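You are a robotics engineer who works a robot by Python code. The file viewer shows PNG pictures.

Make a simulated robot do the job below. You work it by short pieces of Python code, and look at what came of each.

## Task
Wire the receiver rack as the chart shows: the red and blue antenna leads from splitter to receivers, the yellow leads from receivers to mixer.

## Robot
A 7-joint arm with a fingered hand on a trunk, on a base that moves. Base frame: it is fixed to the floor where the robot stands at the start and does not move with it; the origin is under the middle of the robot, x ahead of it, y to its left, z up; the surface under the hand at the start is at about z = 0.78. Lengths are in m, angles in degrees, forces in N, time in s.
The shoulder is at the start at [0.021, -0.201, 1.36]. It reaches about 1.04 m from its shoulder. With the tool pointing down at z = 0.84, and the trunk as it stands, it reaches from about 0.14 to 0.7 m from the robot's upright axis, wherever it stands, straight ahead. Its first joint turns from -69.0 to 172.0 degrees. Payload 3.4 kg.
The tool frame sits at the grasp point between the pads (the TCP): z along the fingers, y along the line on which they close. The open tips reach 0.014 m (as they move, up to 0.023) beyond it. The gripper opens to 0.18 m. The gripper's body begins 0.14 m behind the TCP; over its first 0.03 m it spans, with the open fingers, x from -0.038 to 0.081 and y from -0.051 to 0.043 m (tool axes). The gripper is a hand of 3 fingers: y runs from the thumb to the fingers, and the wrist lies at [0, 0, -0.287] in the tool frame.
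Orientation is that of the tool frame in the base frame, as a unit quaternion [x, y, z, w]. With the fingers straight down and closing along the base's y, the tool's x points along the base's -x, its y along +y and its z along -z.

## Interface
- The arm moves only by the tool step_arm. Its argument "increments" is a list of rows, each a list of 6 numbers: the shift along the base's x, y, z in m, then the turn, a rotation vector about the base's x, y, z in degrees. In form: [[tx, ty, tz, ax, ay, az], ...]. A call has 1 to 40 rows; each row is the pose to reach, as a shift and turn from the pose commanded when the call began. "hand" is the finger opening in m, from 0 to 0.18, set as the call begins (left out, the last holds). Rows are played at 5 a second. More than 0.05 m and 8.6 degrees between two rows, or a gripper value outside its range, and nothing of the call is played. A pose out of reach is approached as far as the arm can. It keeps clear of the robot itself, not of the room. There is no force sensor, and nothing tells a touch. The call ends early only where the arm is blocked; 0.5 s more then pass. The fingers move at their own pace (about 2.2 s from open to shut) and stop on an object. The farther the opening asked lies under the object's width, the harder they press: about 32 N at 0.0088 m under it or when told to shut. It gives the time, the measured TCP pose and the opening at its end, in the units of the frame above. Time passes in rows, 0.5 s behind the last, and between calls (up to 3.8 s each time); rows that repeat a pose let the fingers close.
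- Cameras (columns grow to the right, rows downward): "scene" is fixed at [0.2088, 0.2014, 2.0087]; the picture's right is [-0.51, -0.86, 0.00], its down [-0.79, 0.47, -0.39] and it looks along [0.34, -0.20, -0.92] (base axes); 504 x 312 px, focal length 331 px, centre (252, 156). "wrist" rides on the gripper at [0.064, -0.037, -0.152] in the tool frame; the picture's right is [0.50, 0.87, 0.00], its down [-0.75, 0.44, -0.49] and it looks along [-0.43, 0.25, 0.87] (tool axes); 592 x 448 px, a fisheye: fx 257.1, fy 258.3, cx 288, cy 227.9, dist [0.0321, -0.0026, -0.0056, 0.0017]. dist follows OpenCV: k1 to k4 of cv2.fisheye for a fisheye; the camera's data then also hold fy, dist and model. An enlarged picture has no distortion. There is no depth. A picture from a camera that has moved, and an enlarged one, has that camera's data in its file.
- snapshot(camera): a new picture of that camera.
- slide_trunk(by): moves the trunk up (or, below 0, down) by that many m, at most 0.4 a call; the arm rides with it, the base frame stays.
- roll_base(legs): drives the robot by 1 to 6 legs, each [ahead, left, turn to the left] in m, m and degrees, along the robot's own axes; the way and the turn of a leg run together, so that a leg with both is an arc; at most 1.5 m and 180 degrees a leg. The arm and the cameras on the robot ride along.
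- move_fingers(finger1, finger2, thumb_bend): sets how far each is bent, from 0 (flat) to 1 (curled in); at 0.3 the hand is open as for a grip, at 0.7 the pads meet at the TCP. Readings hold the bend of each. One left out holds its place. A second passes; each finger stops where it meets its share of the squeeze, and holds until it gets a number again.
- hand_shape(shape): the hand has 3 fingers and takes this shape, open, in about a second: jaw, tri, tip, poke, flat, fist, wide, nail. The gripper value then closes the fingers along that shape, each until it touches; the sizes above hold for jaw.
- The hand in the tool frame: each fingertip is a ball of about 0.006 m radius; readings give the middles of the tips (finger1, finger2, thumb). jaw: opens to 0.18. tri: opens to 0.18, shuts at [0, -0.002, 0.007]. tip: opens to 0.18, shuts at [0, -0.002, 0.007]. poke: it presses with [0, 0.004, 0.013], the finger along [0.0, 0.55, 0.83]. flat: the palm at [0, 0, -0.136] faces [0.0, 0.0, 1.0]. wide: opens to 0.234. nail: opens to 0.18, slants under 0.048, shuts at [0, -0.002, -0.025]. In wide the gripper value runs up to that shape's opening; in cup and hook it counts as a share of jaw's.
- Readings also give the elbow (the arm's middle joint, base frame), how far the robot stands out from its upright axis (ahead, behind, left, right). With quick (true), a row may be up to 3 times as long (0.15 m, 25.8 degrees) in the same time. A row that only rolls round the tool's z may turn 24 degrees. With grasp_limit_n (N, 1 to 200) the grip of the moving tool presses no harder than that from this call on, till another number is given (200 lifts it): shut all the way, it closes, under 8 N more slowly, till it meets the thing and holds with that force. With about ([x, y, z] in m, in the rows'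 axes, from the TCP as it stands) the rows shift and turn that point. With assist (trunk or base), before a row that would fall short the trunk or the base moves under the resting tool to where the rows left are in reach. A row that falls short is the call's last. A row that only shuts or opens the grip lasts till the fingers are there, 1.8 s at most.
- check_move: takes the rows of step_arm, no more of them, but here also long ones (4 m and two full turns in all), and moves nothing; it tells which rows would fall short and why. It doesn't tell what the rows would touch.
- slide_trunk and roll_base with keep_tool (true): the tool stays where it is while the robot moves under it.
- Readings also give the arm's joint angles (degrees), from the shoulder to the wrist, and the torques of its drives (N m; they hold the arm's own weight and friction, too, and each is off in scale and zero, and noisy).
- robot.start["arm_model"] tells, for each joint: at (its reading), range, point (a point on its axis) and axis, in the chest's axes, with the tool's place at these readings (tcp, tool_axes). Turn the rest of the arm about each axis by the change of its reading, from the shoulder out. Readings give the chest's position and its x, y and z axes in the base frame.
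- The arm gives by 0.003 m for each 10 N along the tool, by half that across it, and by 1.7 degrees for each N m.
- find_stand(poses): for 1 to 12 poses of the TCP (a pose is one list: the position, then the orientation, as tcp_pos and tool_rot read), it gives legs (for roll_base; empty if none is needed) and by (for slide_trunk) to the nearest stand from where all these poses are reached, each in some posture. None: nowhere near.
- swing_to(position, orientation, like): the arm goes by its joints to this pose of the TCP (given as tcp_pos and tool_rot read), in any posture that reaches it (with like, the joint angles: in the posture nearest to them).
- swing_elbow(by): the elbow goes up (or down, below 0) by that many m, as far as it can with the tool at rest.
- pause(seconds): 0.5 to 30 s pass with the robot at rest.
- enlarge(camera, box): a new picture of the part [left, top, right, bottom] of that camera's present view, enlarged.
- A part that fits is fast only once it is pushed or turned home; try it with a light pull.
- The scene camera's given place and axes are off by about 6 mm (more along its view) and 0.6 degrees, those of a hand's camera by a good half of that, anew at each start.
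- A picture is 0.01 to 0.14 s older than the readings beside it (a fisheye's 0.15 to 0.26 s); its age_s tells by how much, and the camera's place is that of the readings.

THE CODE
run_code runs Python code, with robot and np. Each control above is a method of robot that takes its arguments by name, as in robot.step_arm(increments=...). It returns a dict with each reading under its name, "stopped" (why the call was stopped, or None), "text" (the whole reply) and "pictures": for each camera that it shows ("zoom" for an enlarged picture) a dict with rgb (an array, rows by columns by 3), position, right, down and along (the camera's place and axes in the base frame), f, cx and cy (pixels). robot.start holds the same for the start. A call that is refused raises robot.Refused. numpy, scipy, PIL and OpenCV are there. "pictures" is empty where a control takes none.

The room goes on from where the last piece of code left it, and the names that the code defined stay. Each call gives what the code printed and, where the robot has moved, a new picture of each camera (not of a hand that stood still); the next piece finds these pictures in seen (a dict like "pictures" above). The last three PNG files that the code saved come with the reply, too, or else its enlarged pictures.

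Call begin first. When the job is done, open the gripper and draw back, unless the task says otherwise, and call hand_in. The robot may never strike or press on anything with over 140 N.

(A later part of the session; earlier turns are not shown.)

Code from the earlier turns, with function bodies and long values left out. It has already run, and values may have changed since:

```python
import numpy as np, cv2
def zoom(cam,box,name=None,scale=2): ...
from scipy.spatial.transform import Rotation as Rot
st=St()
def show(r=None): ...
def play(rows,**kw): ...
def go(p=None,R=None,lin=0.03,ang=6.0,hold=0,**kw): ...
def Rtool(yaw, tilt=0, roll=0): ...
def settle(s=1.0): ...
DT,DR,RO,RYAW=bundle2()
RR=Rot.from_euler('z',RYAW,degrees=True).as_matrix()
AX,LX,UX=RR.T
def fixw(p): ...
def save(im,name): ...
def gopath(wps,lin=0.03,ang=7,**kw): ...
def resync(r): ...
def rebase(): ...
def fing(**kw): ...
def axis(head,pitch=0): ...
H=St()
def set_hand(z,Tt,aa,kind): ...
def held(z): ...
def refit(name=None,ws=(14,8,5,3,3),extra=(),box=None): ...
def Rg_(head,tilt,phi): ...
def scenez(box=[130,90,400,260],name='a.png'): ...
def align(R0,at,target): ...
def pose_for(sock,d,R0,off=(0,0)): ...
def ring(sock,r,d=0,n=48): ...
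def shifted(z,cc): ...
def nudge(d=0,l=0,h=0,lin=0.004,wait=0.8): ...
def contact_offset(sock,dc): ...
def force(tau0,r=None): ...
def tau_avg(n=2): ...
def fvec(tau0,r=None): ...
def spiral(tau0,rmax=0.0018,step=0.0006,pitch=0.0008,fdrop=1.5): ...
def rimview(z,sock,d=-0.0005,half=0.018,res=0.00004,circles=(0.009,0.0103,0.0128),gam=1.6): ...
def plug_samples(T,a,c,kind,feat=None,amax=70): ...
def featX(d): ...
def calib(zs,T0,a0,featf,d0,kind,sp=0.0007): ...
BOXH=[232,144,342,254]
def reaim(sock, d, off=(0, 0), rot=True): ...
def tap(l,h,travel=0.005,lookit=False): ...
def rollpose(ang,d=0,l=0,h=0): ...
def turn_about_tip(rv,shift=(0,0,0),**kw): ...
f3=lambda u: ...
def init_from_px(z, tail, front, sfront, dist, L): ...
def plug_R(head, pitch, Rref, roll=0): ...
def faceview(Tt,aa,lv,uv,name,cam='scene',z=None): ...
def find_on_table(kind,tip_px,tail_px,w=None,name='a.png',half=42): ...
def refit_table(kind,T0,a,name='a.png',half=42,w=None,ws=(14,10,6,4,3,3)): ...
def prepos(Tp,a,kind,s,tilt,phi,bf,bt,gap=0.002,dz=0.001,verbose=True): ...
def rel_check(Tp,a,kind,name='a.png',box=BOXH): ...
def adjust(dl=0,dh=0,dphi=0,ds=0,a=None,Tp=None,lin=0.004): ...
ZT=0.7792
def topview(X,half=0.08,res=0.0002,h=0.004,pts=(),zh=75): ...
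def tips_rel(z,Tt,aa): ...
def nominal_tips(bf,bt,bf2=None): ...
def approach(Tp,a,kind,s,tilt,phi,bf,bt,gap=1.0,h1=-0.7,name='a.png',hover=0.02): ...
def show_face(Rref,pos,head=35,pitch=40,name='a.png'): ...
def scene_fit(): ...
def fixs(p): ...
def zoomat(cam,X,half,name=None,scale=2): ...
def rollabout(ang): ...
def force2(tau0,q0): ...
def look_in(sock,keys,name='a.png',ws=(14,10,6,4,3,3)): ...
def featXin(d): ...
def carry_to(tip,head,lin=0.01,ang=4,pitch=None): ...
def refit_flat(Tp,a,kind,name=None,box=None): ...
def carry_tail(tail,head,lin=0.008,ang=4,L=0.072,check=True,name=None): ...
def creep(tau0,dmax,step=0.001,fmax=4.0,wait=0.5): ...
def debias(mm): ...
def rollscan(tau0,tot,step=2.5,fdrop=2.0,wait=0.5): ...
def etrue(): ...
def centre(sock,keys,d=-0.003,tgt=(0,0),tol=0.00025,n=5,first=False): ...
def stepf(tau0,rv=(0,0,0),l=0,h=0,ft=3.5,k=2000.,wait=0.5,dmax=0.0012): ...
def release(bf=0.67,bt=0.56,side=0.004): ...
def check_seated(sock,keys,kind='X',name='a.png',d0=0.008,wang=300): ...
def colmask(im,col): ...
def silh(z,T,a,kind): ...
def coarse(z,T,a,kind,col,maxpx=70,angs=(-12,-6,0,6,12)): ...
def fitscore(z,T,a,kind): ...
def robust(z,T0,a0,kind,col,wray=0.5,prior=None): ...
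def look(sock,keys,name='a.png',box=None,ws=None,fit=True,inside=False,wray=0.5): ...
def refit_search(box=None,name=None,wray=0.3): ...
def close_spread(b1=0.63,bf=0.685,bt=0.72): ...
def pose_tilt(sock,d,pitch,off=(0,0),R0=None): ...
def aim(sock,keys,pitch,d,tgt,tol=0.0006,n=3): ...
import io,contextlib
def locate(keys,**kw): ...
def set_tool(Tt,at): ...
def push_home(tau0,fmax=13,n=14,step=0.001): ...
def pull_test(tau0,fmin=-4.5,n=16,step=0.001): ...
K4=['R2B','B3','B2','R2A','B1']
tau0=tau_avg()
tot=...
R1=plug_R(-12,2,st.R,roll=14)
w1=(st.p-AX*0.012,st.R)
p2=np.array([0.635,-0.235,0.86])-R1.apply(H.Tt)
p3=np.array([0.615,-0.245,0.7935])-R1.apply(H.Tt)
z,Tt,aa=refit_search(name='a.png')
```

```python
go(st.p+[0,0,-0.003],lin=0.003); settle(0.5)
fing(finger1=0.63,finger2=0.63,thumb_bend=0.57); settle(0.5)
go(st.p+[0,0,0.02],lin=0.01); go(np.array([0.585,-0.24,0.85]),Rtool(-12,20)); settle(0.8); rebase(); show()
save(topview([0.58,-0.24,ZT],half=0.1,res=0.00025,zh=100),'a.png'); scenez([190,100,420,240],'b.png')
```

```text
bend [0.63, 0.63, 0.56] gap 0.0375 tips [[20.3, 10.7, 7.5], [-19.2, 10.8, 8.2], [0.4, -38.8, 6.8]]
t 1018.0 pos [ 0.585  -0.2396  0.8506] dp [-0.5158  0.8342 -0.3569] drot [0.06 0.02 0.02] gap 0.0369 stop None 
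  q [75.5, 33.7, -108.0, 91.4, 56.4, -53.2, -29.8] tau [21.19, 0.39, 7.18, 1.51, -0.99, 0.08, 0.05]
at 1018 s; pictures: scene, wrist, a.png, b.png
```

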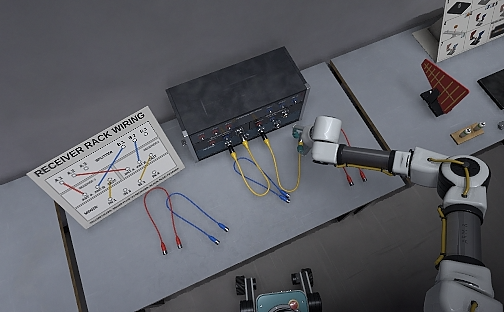

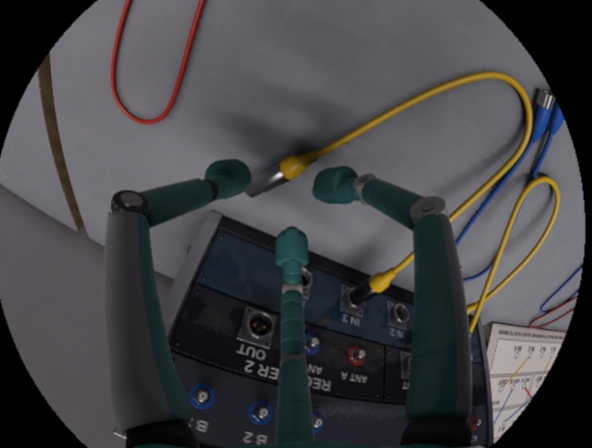

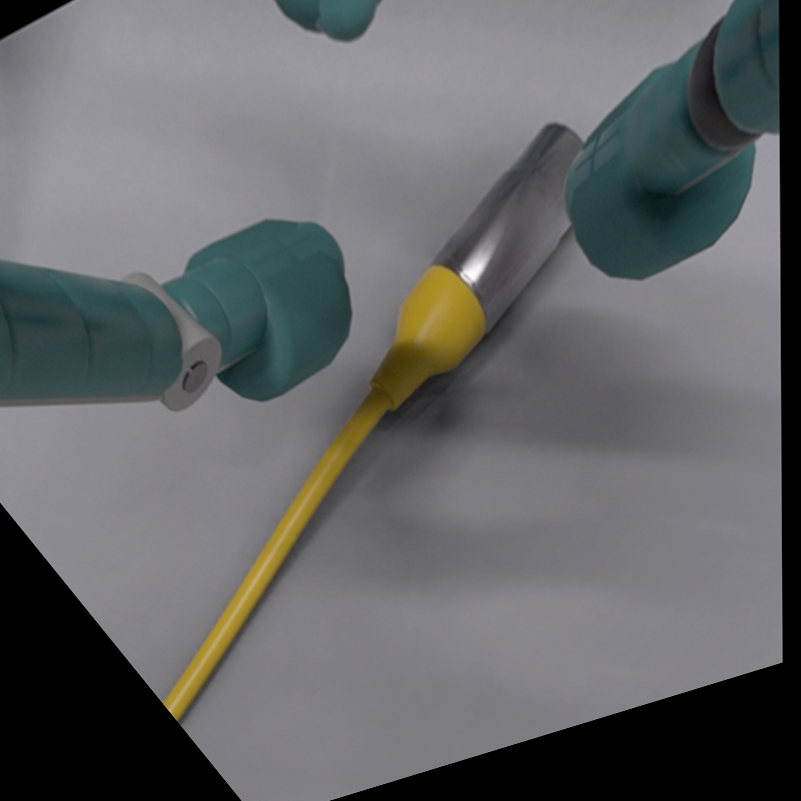

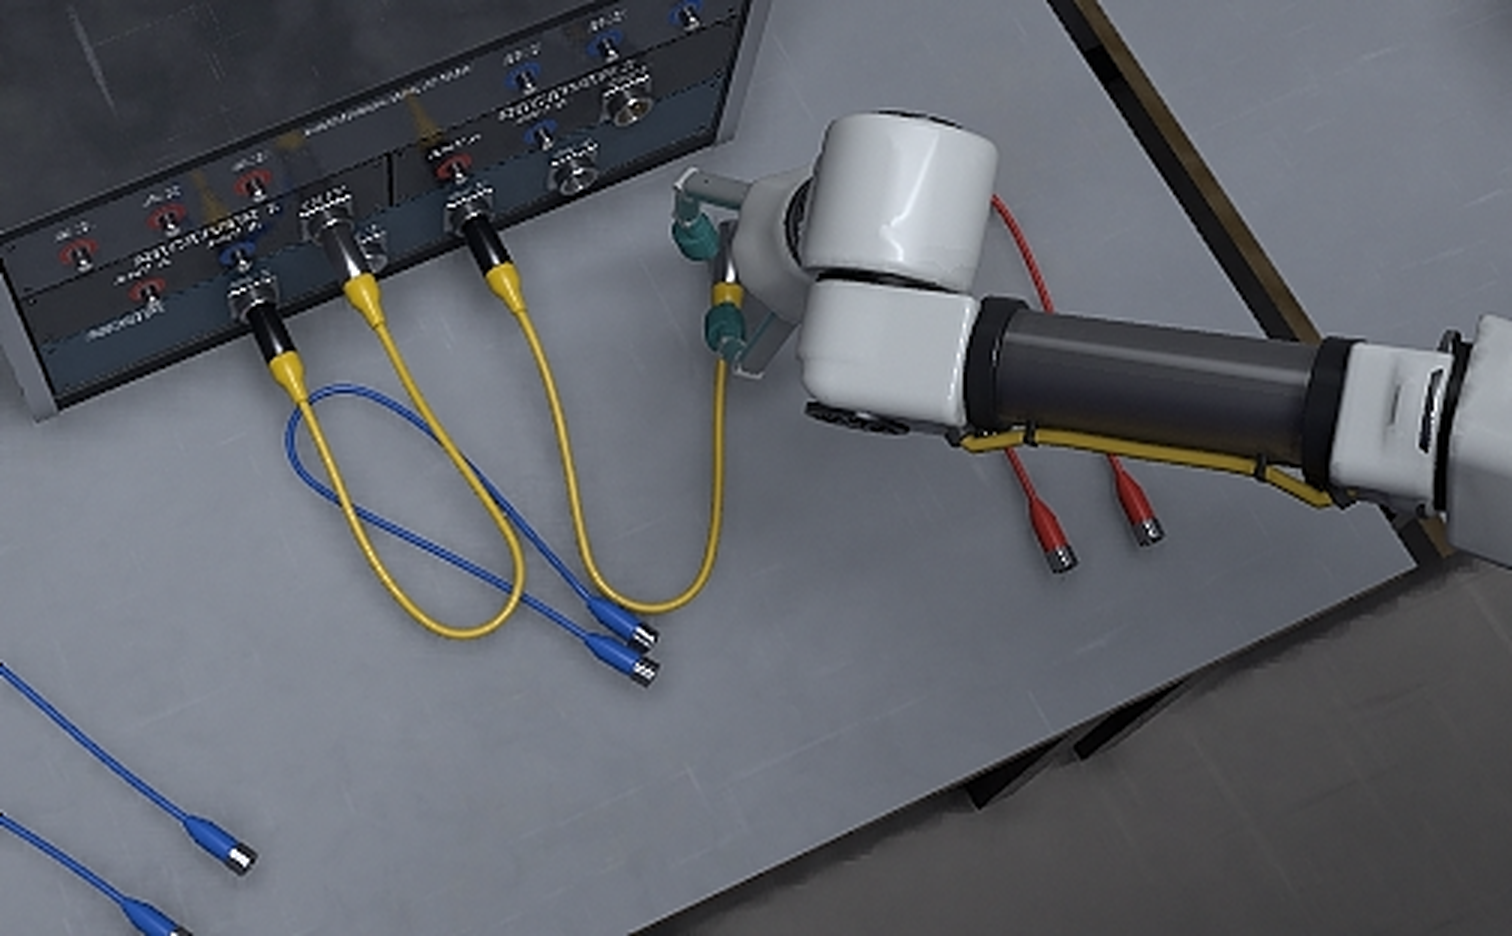

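```python
go(np.array([0.60,-0.255,0.85]),Rtool(-35,20)); settle(0.8)
Tp,a=refit_table('X',np.array([0.637,-0.279,ZT+0.0093]),axis(-35),name='b.png',ws=(40,30,20,14,10,6,4,3,3))
fing(finger1=0.67,finger2=0.67,thumb_bend=0.585)
```

```text
fit tip [ 0.6315 -0.2807  0.7881] head -38.5 pitch -0.1 n 139 med 0.28 sd [0.18 0.09 0.2  0.04 0.09]
bend [0.67, 0.67, 0.58] gap 0.0269 tips [[11.6, 7.3, 8.0], [-11.5, 6.7, 6.9], [-0.1, -34.0, 7.1]]
at 1021 s; pictures: scene, wrist, b.png
```

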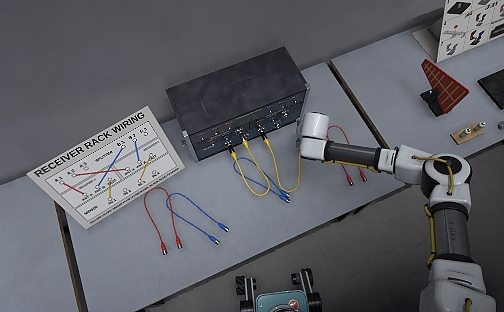

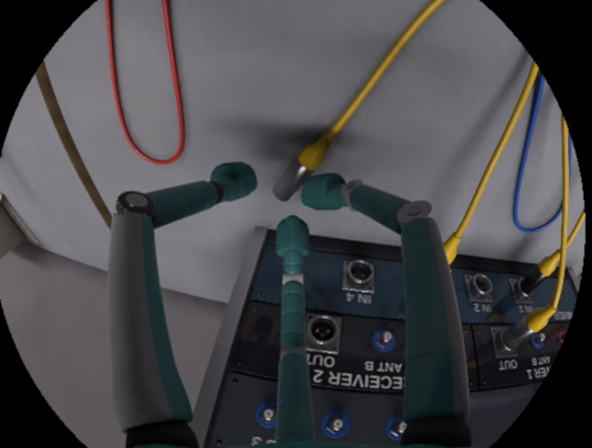

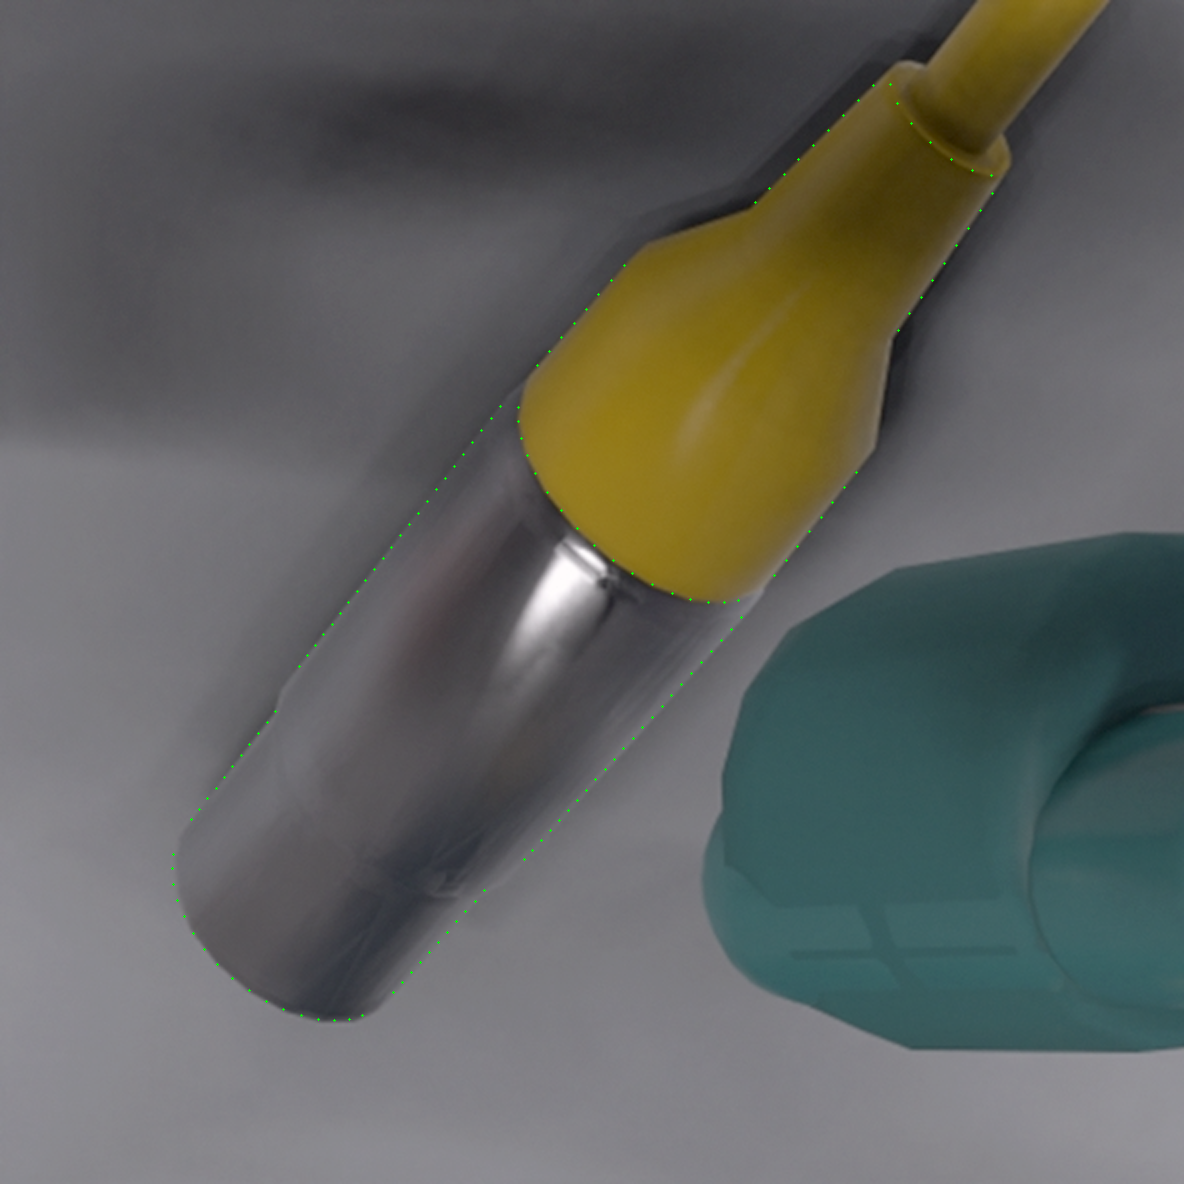

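```python
def close_conv(b1=0.61,b=0.72):
    fing(thumb_bend=b1); fing(finger1=b,finger2=b,thumb_bend=b)
    for i in range(6):
        o=st.r['fingertips']; settle(0.6)
        if st.r['fingertips']==o: break
    print('  settled after',i,st.r['bend'],(np.array(st.r['fingertips'])*1000).round(1).tolist())
Tp,a=approach(Tp,a,'X',s=30,tilt=22,phi=6,bf=0.67,bt=0.585,h1=0.0,name=None); show()
Tp,a=refit_flat(Tp,a,'X',None)
rel_=tips_rel(fixw(zoom('wrist',BOXH)),Tp,a)
if 14<rel_[0,1]<19 and abs(rel_[0,2])<2.5 and 27<rel_[2,0]<33:
    close_conv(); refit_search()
    go(st.p+[0,0,0.008],lin=0.003); settle(0.6); z,Tt,aa=refit_search(name='b.png'); print(tips_rel(z,Tt,aa).round(1))
    go(st.p+[-0.01,0.01,0.05],lin=0.01); settle(0.5); refit_search()
    Rref=plug_R(RYAW,0,st.R); print('hand lean',np.degrees(np.arcsin(Rref.apply([0,0,1])@LX)))
    zs,Tt,aa=show_face(Rref,np.array([0.59,-0.21,0.90]),head=5,pitch=40,name='a.png'); show()
```

```text
fit tip [ 0.6334 -0.2812  0.788 ] head -38.4 pitch -0.1 n 133 med 0.46 sd [0.17 0.08 0.15 0.03 0.07]
  tips (s,l,h) [[39.6, 18.1, 3.5], [18.3, 17.1, 12.1], [29.0, -21.7, 3.6]] head -38.5 z 0.7884
  tips (s,l,h) [[40.3, 17.3, -0.0], [19.0, 16.3, 8.6], [29.7, -22.5, 0.1]] head -38.3 z 0.7888
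t 1025.7 pos [ 0.6137 -0.2518  0.7979] dp [ 0.789   0.8834 -0.6085] drot [-0.14 -0.46 -0.02] gap 0.0269 stop None 
  q [67.9, 27.2, -105.4, 79.2, 48.0, -52.2, -2.3] tau [21.57, 0.18, 7.09, 1.57, -0.94, 0.04, 0.05]
fit tip [ 0.6333 -0.2797  0.7887] head -38.3 pitch -0.1 n 130 med 0.29 sd [0.24 0.13 0.19 0.03 0.08]
[[39.9, 17.1, -0.1], [19.3, 16.3, 9.1], [29.8, -23.6, 0.2]]
bend [0.67, 0.67, 0.61] gap 0.0206 tips [[11.0, 6.5, 7.5], [-11.5, 6.7, 6.9], [0.4, -27.3, 7.1]]
bend [0.71, 0.71, 0.66] gap 0.0104 tips [[5.2, 1.0, 4.8], [-5.0, 0.8, 5.4], [-0.3, -24.0, 11.4]]
  settled after 1 [0.71, 0.71, 0.66] [[5.3, -0.2, 4.9], [-5.0, 0.8, 5.4], [-0.3, -24.0, 11.4]]
  score 68 in tool: tip [-26. -10.  24.] axis [-0.911  0.08   0.405] moved [0.6 0.5 2.9] turned 4.7
  score 71 in tool: tip [-26.  -10.8  24.3] axis [-0.908  0.091  0.41 ] moved [-0.1 -0.8  0.4] turned 0.7
[[ 35.2  12.5   6.4]
 [ 25.8  12.   10.5]
 [ 30.3 -11.9  -0.9]]
  score 55 in tool: tip [-26.7 -10.2  24.9] axis [-0.915  0.102  0.391] moved [-0.7  0.6  0.6] turned 1.3
hand lean 3.2998228373481786
fit tip [ 0.6258 -0.2194  0.9109] head 3.5 pitch 38.7 n 72 med 0.18 sd [0.43 0.08 0.08 0.04 0.09]
  in tool: tip [-26.9 -11.1  25.5] axis [-0.907  0.083  0.413] moved [-0.2 -0.9  0.6] turned 1.7
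t 1036.7 pos [ 0.5907 -0.2083  0.8994] dp [ 0.7  1.7 -0.6] drot [ 0.33 -0.15 -0.01] gap 0.0108 stop None 
  q [39.8, 48.0, -80.0, 91.7, -29.8, -14.0, 10.2] tau [15.1, 4.56, 6.49, 5.49, -0.37, -0.1, 0.01]
at 1037 s; pictures: scene, wrist, b.png, a.png
```

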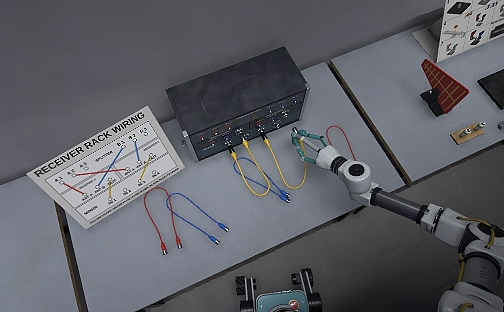

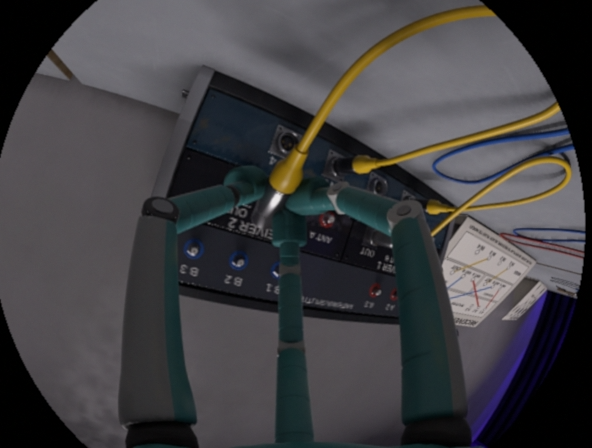

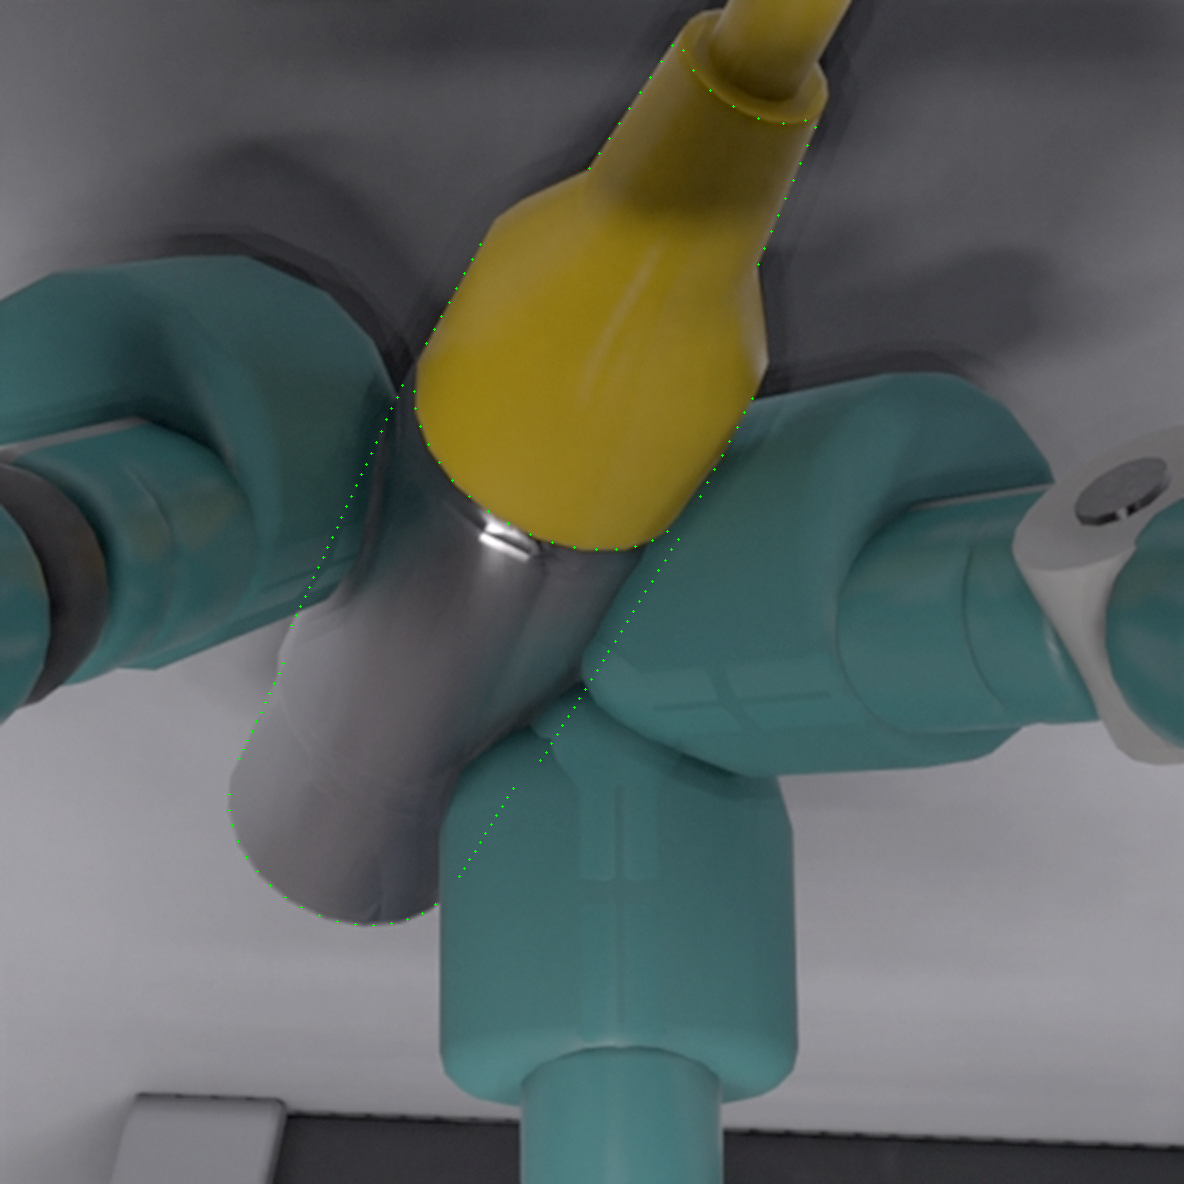

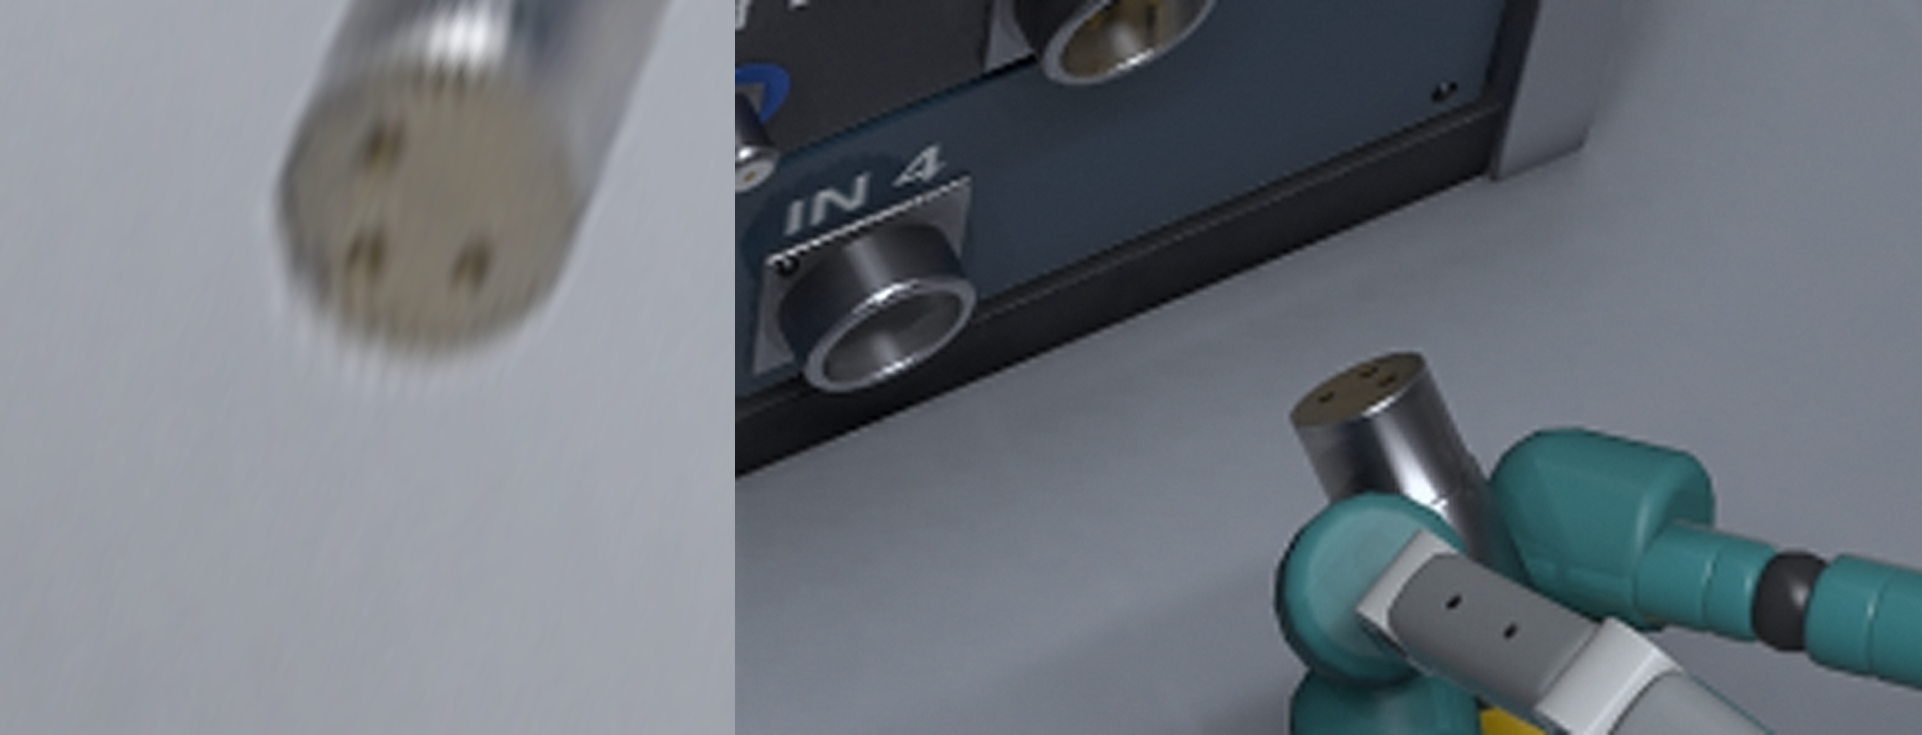

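```python
print(st.r['bend'],st.r['fingertips'])
R0=plug_R(RYAW,0,Rref,roll=7)
p,R=pose_tilt('R2O',-0.04,10,R0=R0); r=gopath([(p,R)],lin=0.012,ang=5); settle(0.6); rebase(); show(); refit_search()
p,R=pose_tilt('R2O',-0.012,10,(0,0.0015)); go(p,R,lin=0.008); settle(0.8)
aim('R2O',K4,10,-0.005,(0,0.0015),tol=0.0005,n=4); tau0=tau_avg()
creep(tau0,0.010,fmax=2); look('R2O',K4,wray=1.0); print(fvec(tau0).round(1),H.Tt,H.at); print('hand tilt',np.degrees(np.arcsin(st.R.apply([0,0,1])@AX)))
```

```text
[0.71, 0.71, 0.66] [[0.0039, -0.0016, 0.0048], [-0.0041, -0.0001, 0.0042], [-0.0005, -0.026, 0.0118]]
t 1039.3 pos [ 0.6195 -0.2116  0.8956] dp [ 0.4978  0.6614 -0.8663] drot [0.05 0.   0.03] gap 0.0106 stop None 
  q [88.0, 36.1, -128.7, 95.7, 39.6, -23.5, -2.5] tau [20.91, -0.58, 7.18, -0.51, -0.79, 0.16, 0.05]
  score 63 in tool: tip [-27.1 -10.6  25.1] axis [-0.914  0.097  0.394] moved [-0.2  0.5 -0.4] turned 1.4
  true (d,l,h) [-12.29   0.59   1.77] yaw 0.6 pitch 9.8 | shift [-0.93 -0.14  0.45] turn 0.3 score 65
  true (d,l,h) [-5.19  0.15  1.44] yaw 0.6 pitch 9.8 | shift [-0.11  0.02  0.09] turn 0.1 score 66
  creep F [0.2, 0.0, 0.2, -0.1, 0.4, 1.4, 3.2]
  true (d,l,h) [ 0.76 -0.08  1.51] yaw 0.4 pitch 10.5 | shift [-0.19 -0.11  0.13] turn 0.8 score 66
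[ 5.2 -0.3 -1.5] [-0.0265 -0.0108  0.0238] [-0.9176  0.1024  0.384 ]
hand tilt 33.00904810629888
at 1052 s; pictures: scene, wrist, a.png
```

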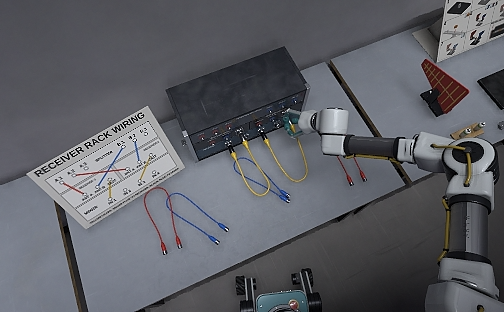

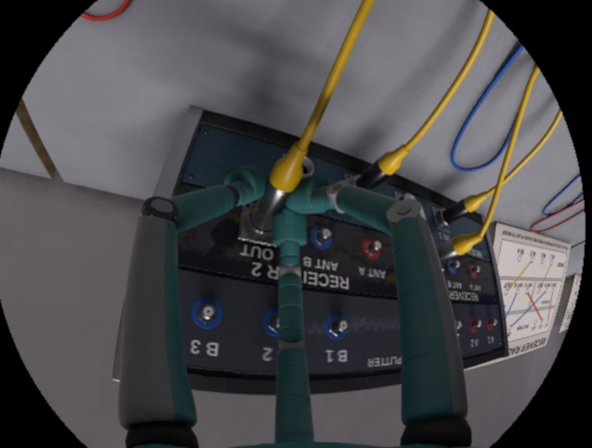

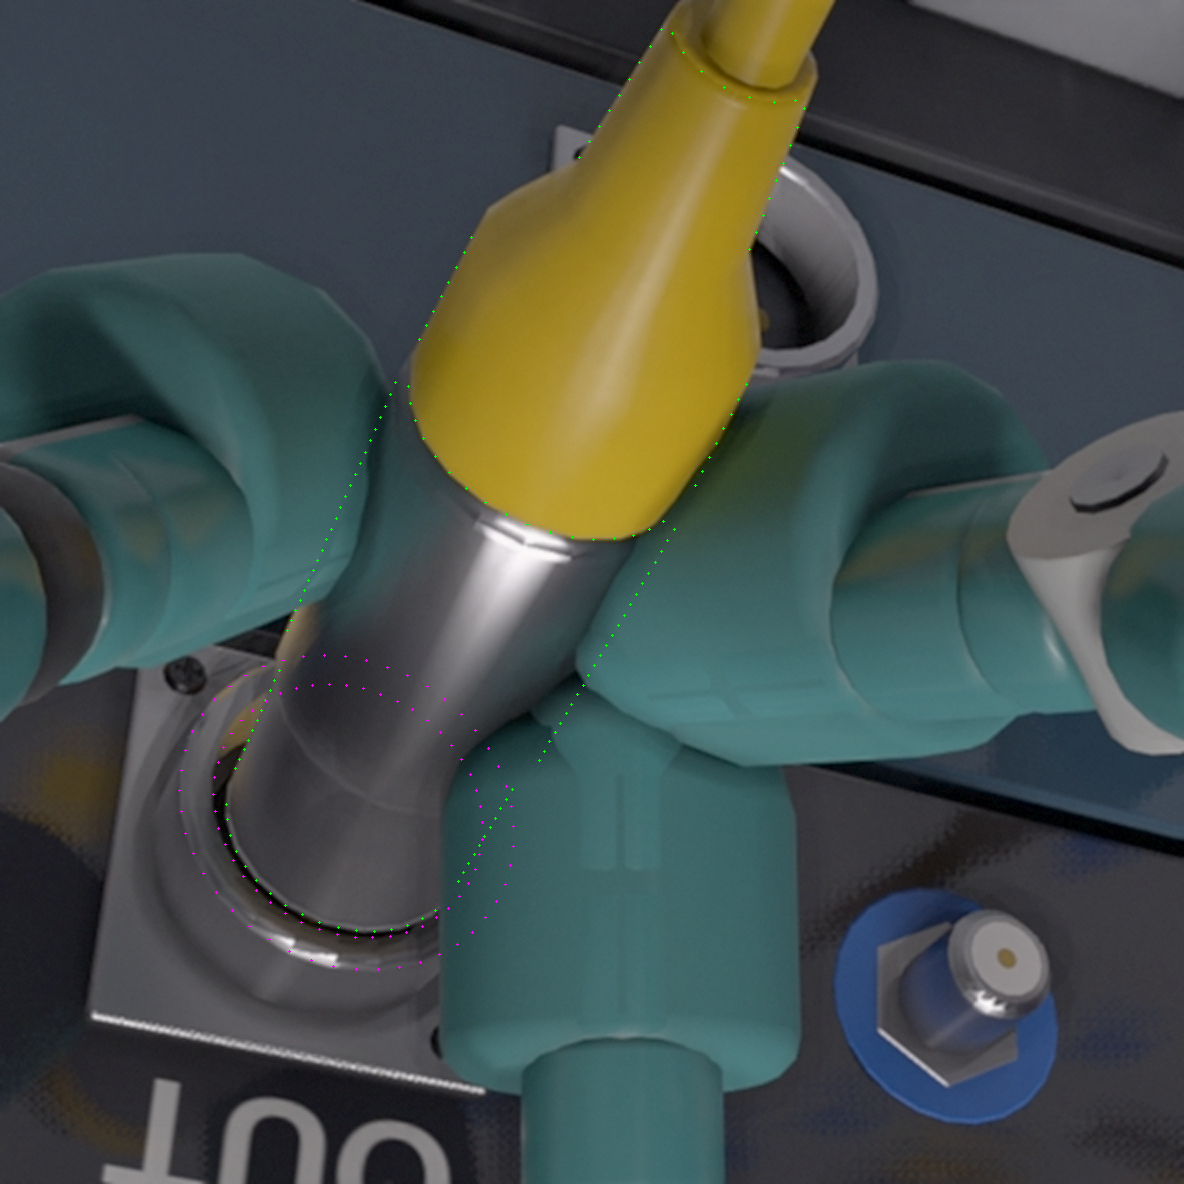

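```python
def gripok():
    ft=np.array(st.r['fingertips'])*1000; return abs(ft[0,0])<8 and abs(ft[1,0])<8
nudge(d=-0.0013,wait=0.5); nudge(h=-0.001,wait=0.5); nudge(h=-0.0008,wait=0.5); print(force(tau0)); look('R2O',K4,None,wray=1.0)
creep(tau0,0.005,fmax=2.5); look('R2O',K4,None,wray=1.0)
tot=0
for j in range(4):
    dd,f=stepf(tau0,rv=LX*2.4,ft=5,h=-0.0002); tot+=dd; print('level',round(tot*1000,1),round(f,1),fvec(tau0).round(1),st.r['bend'])
    look('R2O',K4,wray=1.0); eff=np.degrees(np.arcsin(H.at[2])); print('   eff %.1f'%eff)
    if etrue()[0]>0.003 or not gripok() or eff<16: break
```

```text
-0.03378949505921458
  true (d,l,h) [0.66 0.38 0.82] yaw 0.7 pitch 10.7 | shift [0.09 0.12 0.11] turn 0.4 score 64
  creep F [0.8, 8.9]
  true (d,l,h) [-0.44  1.14  2.86] yaw -6.6 pitch 15.2 | shift [-1.29  2.62  3.08] turn 8.8 score 72
level -1.0 5.8 [ 7.6  1.3 -2.8] [0.71, 0.7, 0.67]
  true (d,l,h) [-1.06  0.49  1.29] yaw -6.1 pitch 10.4 | shift [ 0.38 -1.61 -0.56] turn 2.9 score 69
   eff 19.1
level -1.4 4.6 [ 5.3  0.9 -1.5] [0.71, 0.7, 0.66]
  true (d,l,h) [-1.01  0.61  1.32] yaw -4.9 pitch 8.1 | shift [-0.32 -0.13 -0.09] turn 1.3 score 72
   eff 19.4
level -1.1 4.5 [ 5.4  0.4 -1.4] [0.71, 0.7, 0.66]
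  true (d,l,h) [-1.06  0.54  1.51] yaw -4.1 pitch 6.5 | shift [-0.14  0.38  0.36] turn 1.1 score 67
   eff 19.0
level -0.9 3.5 [ 4.5  0.5 -1.7] [0.71, 0.7, 0.66]
  true (d,l,h) [-0.81  0.5   1.37] yaw -4.5 pitch 4.5 | shift [ 0.05 -0.45  0.35] turn 0.9 score 67
   eff 18.2
at 1064 s; pictures: scene, wrist, a.png
```

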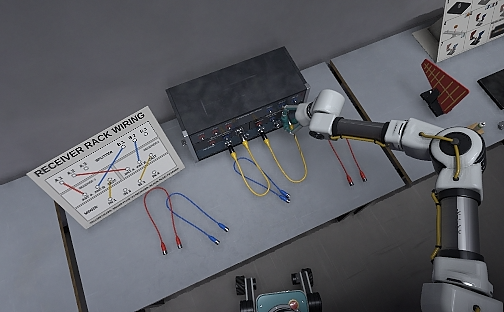

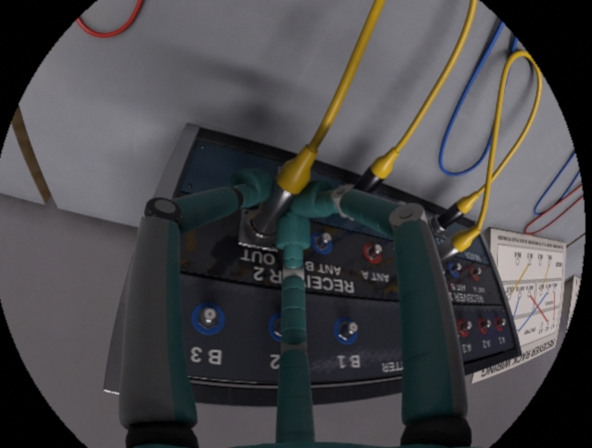

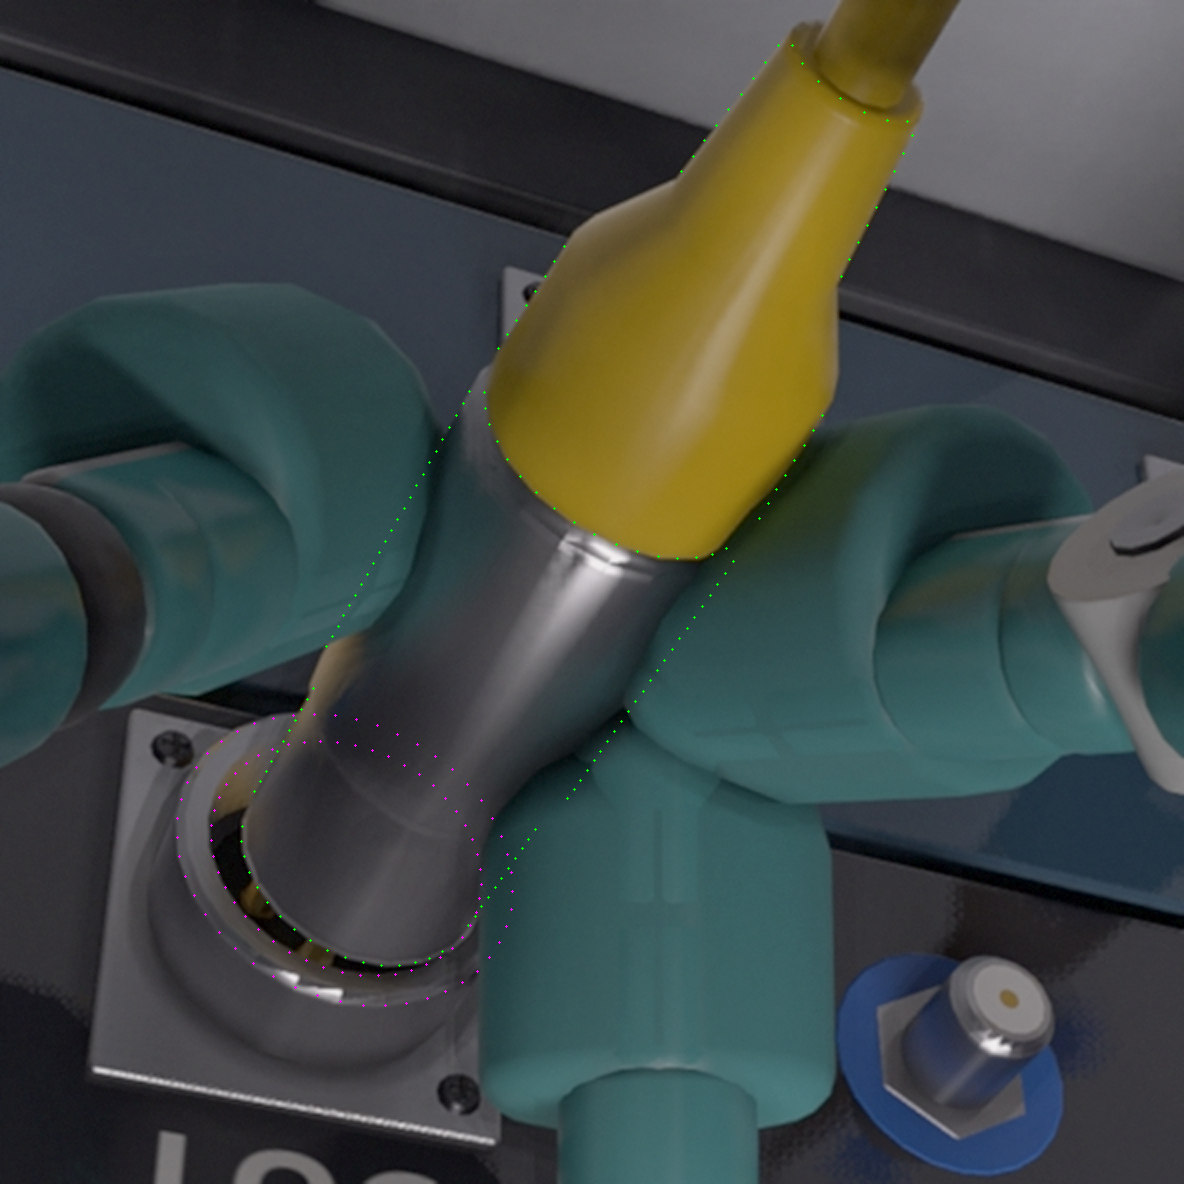

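```python
nudge(d=-0.006); look('R2O',K4,None,wray=0.2); print(H.Tt,H.at,st.r['bend'])
aim('R2O',K4,10,-0.003,(-0.001,0.0013),tol=0.0006,n=2); tau0=tau_avg()
LOG=[]
def tapat(sock,keys,l,h,dback=-0.003,dgo=0.0022):
    e=etrue(); p=st.p+RR@np.array([0,0,0])
    f=force(tau0); back=max(0,f)/2000+e[0]-dback
    q=st.p-AX*back; q2=q+LX*(l-e[1])*0.8+UX*(h-e[2])*0.8
    play([(q,st.R),(q,st.R),(q2-AX*0.002,st.R),(q2-AX*0.002,st.R),(q2,st.R)]); settle(0.5)
    with contextlib.redirect_stdout(io.StringIO()):
        look(sock,keys,None,wray=1.0); e0=etrue()
        n=int(np.ceil((dgo-e0[0])/0.0012)); play([(st.p+AX*(dgo-e0[0])*(i+1)/n,st.R) for i in range(n)]); settle(0.6); f=force(tau0)
        look(sock,keys,'a.png',wray=1.0)
    e=etrue(); LOG.append((sock,e0,e,f,H.al.copy()))
    print('free',(e0*1000).round(2),'-> at',(e*1000).round(2),'F %.1f'%f,'yaw/pitch',np.degrees(H.al[1:]).round(1),st.r['bend']); return e,f
for l in [-1.2,-0.8,-0.5,-0.2,0.1,0.4,0.8,1.2]:
    e,f=tapat('R2O',K4,l/1000,0.0012)
    if (f<1.0 and e[0]>0.0015) or not gripok(): break
```

```text
true (d,l,h) [-4.47  0.95  2.05] yaw -4.1 pitch 4.0 | shift [ 0.55  0.31 -0.33] turn 0.7 score 64
[-0.0272 -0.0089  0.0212] [-0.9456  0.0431  0.3225] [0.71, 0.7, 0.66]
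  true (d,l,h) [-4.47  0.95  2.04] yaw -4.1 pitch 4.0 | shift [ 0. -0. -0.] turn 0.0 score 65
  true (d,l,h) [-4.85  1.36  2.18] yaw 0.0 pitch 9.8 | shift [-0.26 -0.07  0.09] turn 0.2 score 69
  true (d,l,h) [-3.64 -0.65  2.07] yaw 0.1 pitch 9.8 | shift [-0.02 -0.01  0.02] turn 0.0 score 68
  true (d,l,h) [-3.28 -1.    0.75] yaw 0.0 pitch 9.9 | shift [ 0.06  0.03 -0.03] turn 0.0 score 68
free [-2.96 -1.06  2.01] -> at [-1.3  -1.33  1.31] F 5.8 yaw/pitch [-0.7 12.3] [0.71, 0.7, 0.67]
free [-2.61 -0.83  2.03] -> at [-1.09 -0.99  1.12] F 5.5 yaw/pitch [-1. 11.] [0.71, 0.7, 0.67]
free [-2.65 -1.8   2.01] -> at [-0.26 -0.81  2.09] F 5.1 yaw/pitch [-0.8 12.7] [0.71, 0.7, 0.67]
free [-2.38 -0.29  1.28] -> at [-0.16 -0.13  1.54] F 4.1 yaw/pitch [ 0.1 12. ] [0.71, 0.7, 0.67]
free [-3.01 -0.71  1.56] -> at [-0.01 -0.44  1.14] F 3.5 yaw/pitch [-0.6 11.9] [0.71, 0.7, 0.67]
free [-2.87  0.58  1.93] -> at [-1.    1.15  1.14] F 4.9 yaw/pitch [ 2.  12.4] [0.71, 0.7, 0.66]
free [-2.65  0.35  1.2 ] -> at [-0.1   0.31  1.24] F 5.1 yaw/pitch [ 0.7 13.2] [0.71, 0.7, 0.67]
free [-2.66  0.96  2.  ] -> at [-1.14  1.33  1.34] F 5.8 yaw/pitch [ 2.6 13. ] [0.71, 0.71, 0.66]
at 1103 s; pictures: scene, wrist, a.png
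```

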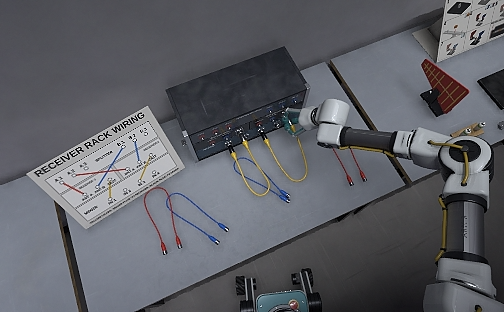

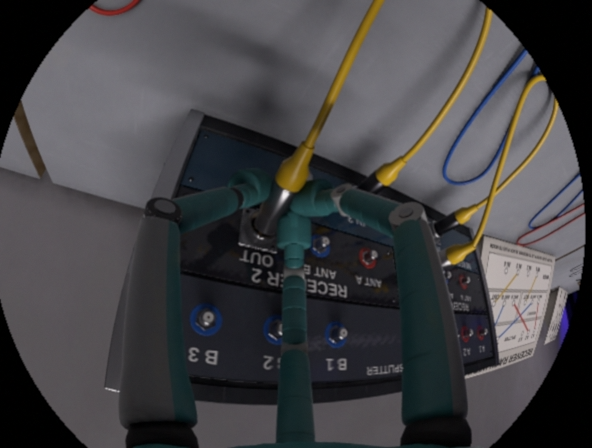

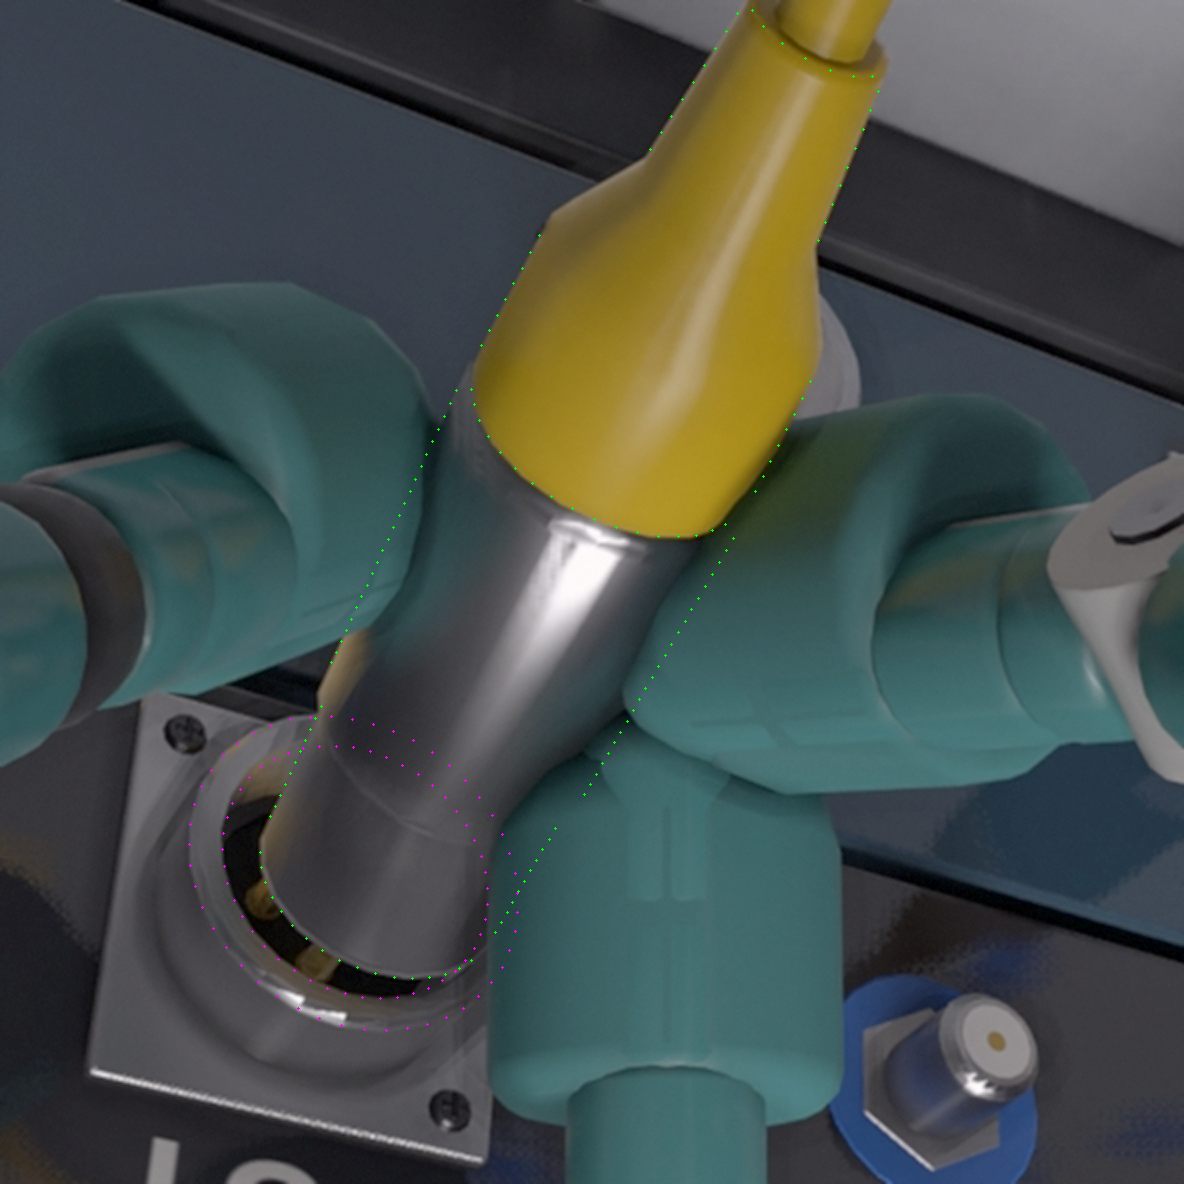

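```python
nudge(d=-0.005); look('R2O',K4,None,wray=1.0)
dR=align(Rot.identity(),RR@H.al,axis(RYAW,6)); turn_about_tip(np.degrees(dR.as_rotvec()),ang=3); settle(0.6); nudge(d=0.001); tau0=tau_avg(); look('R2O',K4,None,wray=1.0)
def tapat(sock,keys,l,h,dback=-0.0025,dgo=0.0018,tol=0.0003,n=4):
    e=etrue(); f=force(tau0); back=max(0,f)/2000+e[0]-dback
    go(st.p-AX*back,hold=1); settle(0.5)
    with contextlib.redirect_stdout(io.StringIO()):
        for i in range(n):
            look(sock,keys,None,wray=1.0); e0=etrue()
            if np.hypot(l-e0[1],h-e0[2])<tol or i==n-1: break
            q2=st.p+LX*(l-e0[1])*0.8+UX*(h-e0[2])*0.8+AX*(dback-e0[0])*0.8
            play([(q2-AX*0.002,st.R),(q2-AX*0.002,st.R),(q2,st.R)]); settle(0.5)
        n=int(np.ceil((dgo-e0[0])/0.0012)); play([(st.p+AX*(dgo-e0[0])*(i+1)/n,st.R) for i in range(n)]); settle(0.6); f=force(tau0)
        look(sock,keys,'a.png',wray=1.0)
    e=etrue(); LOG.append((sock,e0,e,f,H.al.copy()))
    print('free',(e0*1000).round(2),'-> at',(e*1000).round(2),'F %.1f'%f,'yaw/pitch',np.degrees(H.al[1:]).round(1),st.r['bend']); return e,f
for h in [0.8,0.5,0.2,-0.1,-0.4,-0.8,0.3,0.0]:
    e,f=tapat('R2O',K4,0,h/1000)
    if (f<1.0 and e[0]>0.001) or not gripok(): break
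```

```text
true (d,l,h) [-1.94  1.12  1.73] yaw 2.1 pitch 11.5 | shift [ 0.56 -0.41 -0.58] turn 2.0 score 62
  true (d,l,h) [-0.59  1.72  0.35] yaw -0.0 pitch 6.2 | shift [ 0.34  0.04 -0.19] turn 0.2 score 58
free [-3.14  0.08  0.79] -> at [ 0.54 -0.    1.5 ] F 3.2 yaw/pitch [-0.2  6.4] [0.71, 0.7, 0.66]
free [-3.8  -0.28  0.48] -> at [ 0.65 -0.22  0.54] F 3.5 yaw/pitch [-1.6  6.9] [0.71, 0.7, 0.66]
free [-2.71 -0.07  0.35] -> at [ 0.3  -0.    0.39] F 1.6 yaw/pitch [-1.   6.7] [0.71, 0.7, 0.66]
free [-2.32  0.35 -0.08] -> at [ 0.04  0.8  -0.24] F 2.5 yaw/pitch [0.5 6. ] [0.71, 0.7, 0.66]
free [-1.9   0.02 -0.12] -> at [-0.27  0.56 -0.71] F 2.7 yaw/pitch [0.  5.6] [0.71, 0.7, 0.66]
free [-2.85  0.27 -0.84] -> at [-0.17  1.18 -1.17] F 4.2 yaw/pitch [-0.7  7.6] [0.71, 0.7, 0.66]
free [-2.6  -0.71  0.41] -> at [-0.29 -0.53  0.33] F 2.5 yaw/pitch [-1.2  6.4] [0.71, 0.7, 0.66]
free [-2.88 -0.19 -0.19] -> at [-0.4  -0.18 -0.9 ] F 4.8 yaw/pitch [-0.4  7.1] [0.71, 0.7, 0.66]
at 1151 s; pictures: scene, wrist, a.png
```

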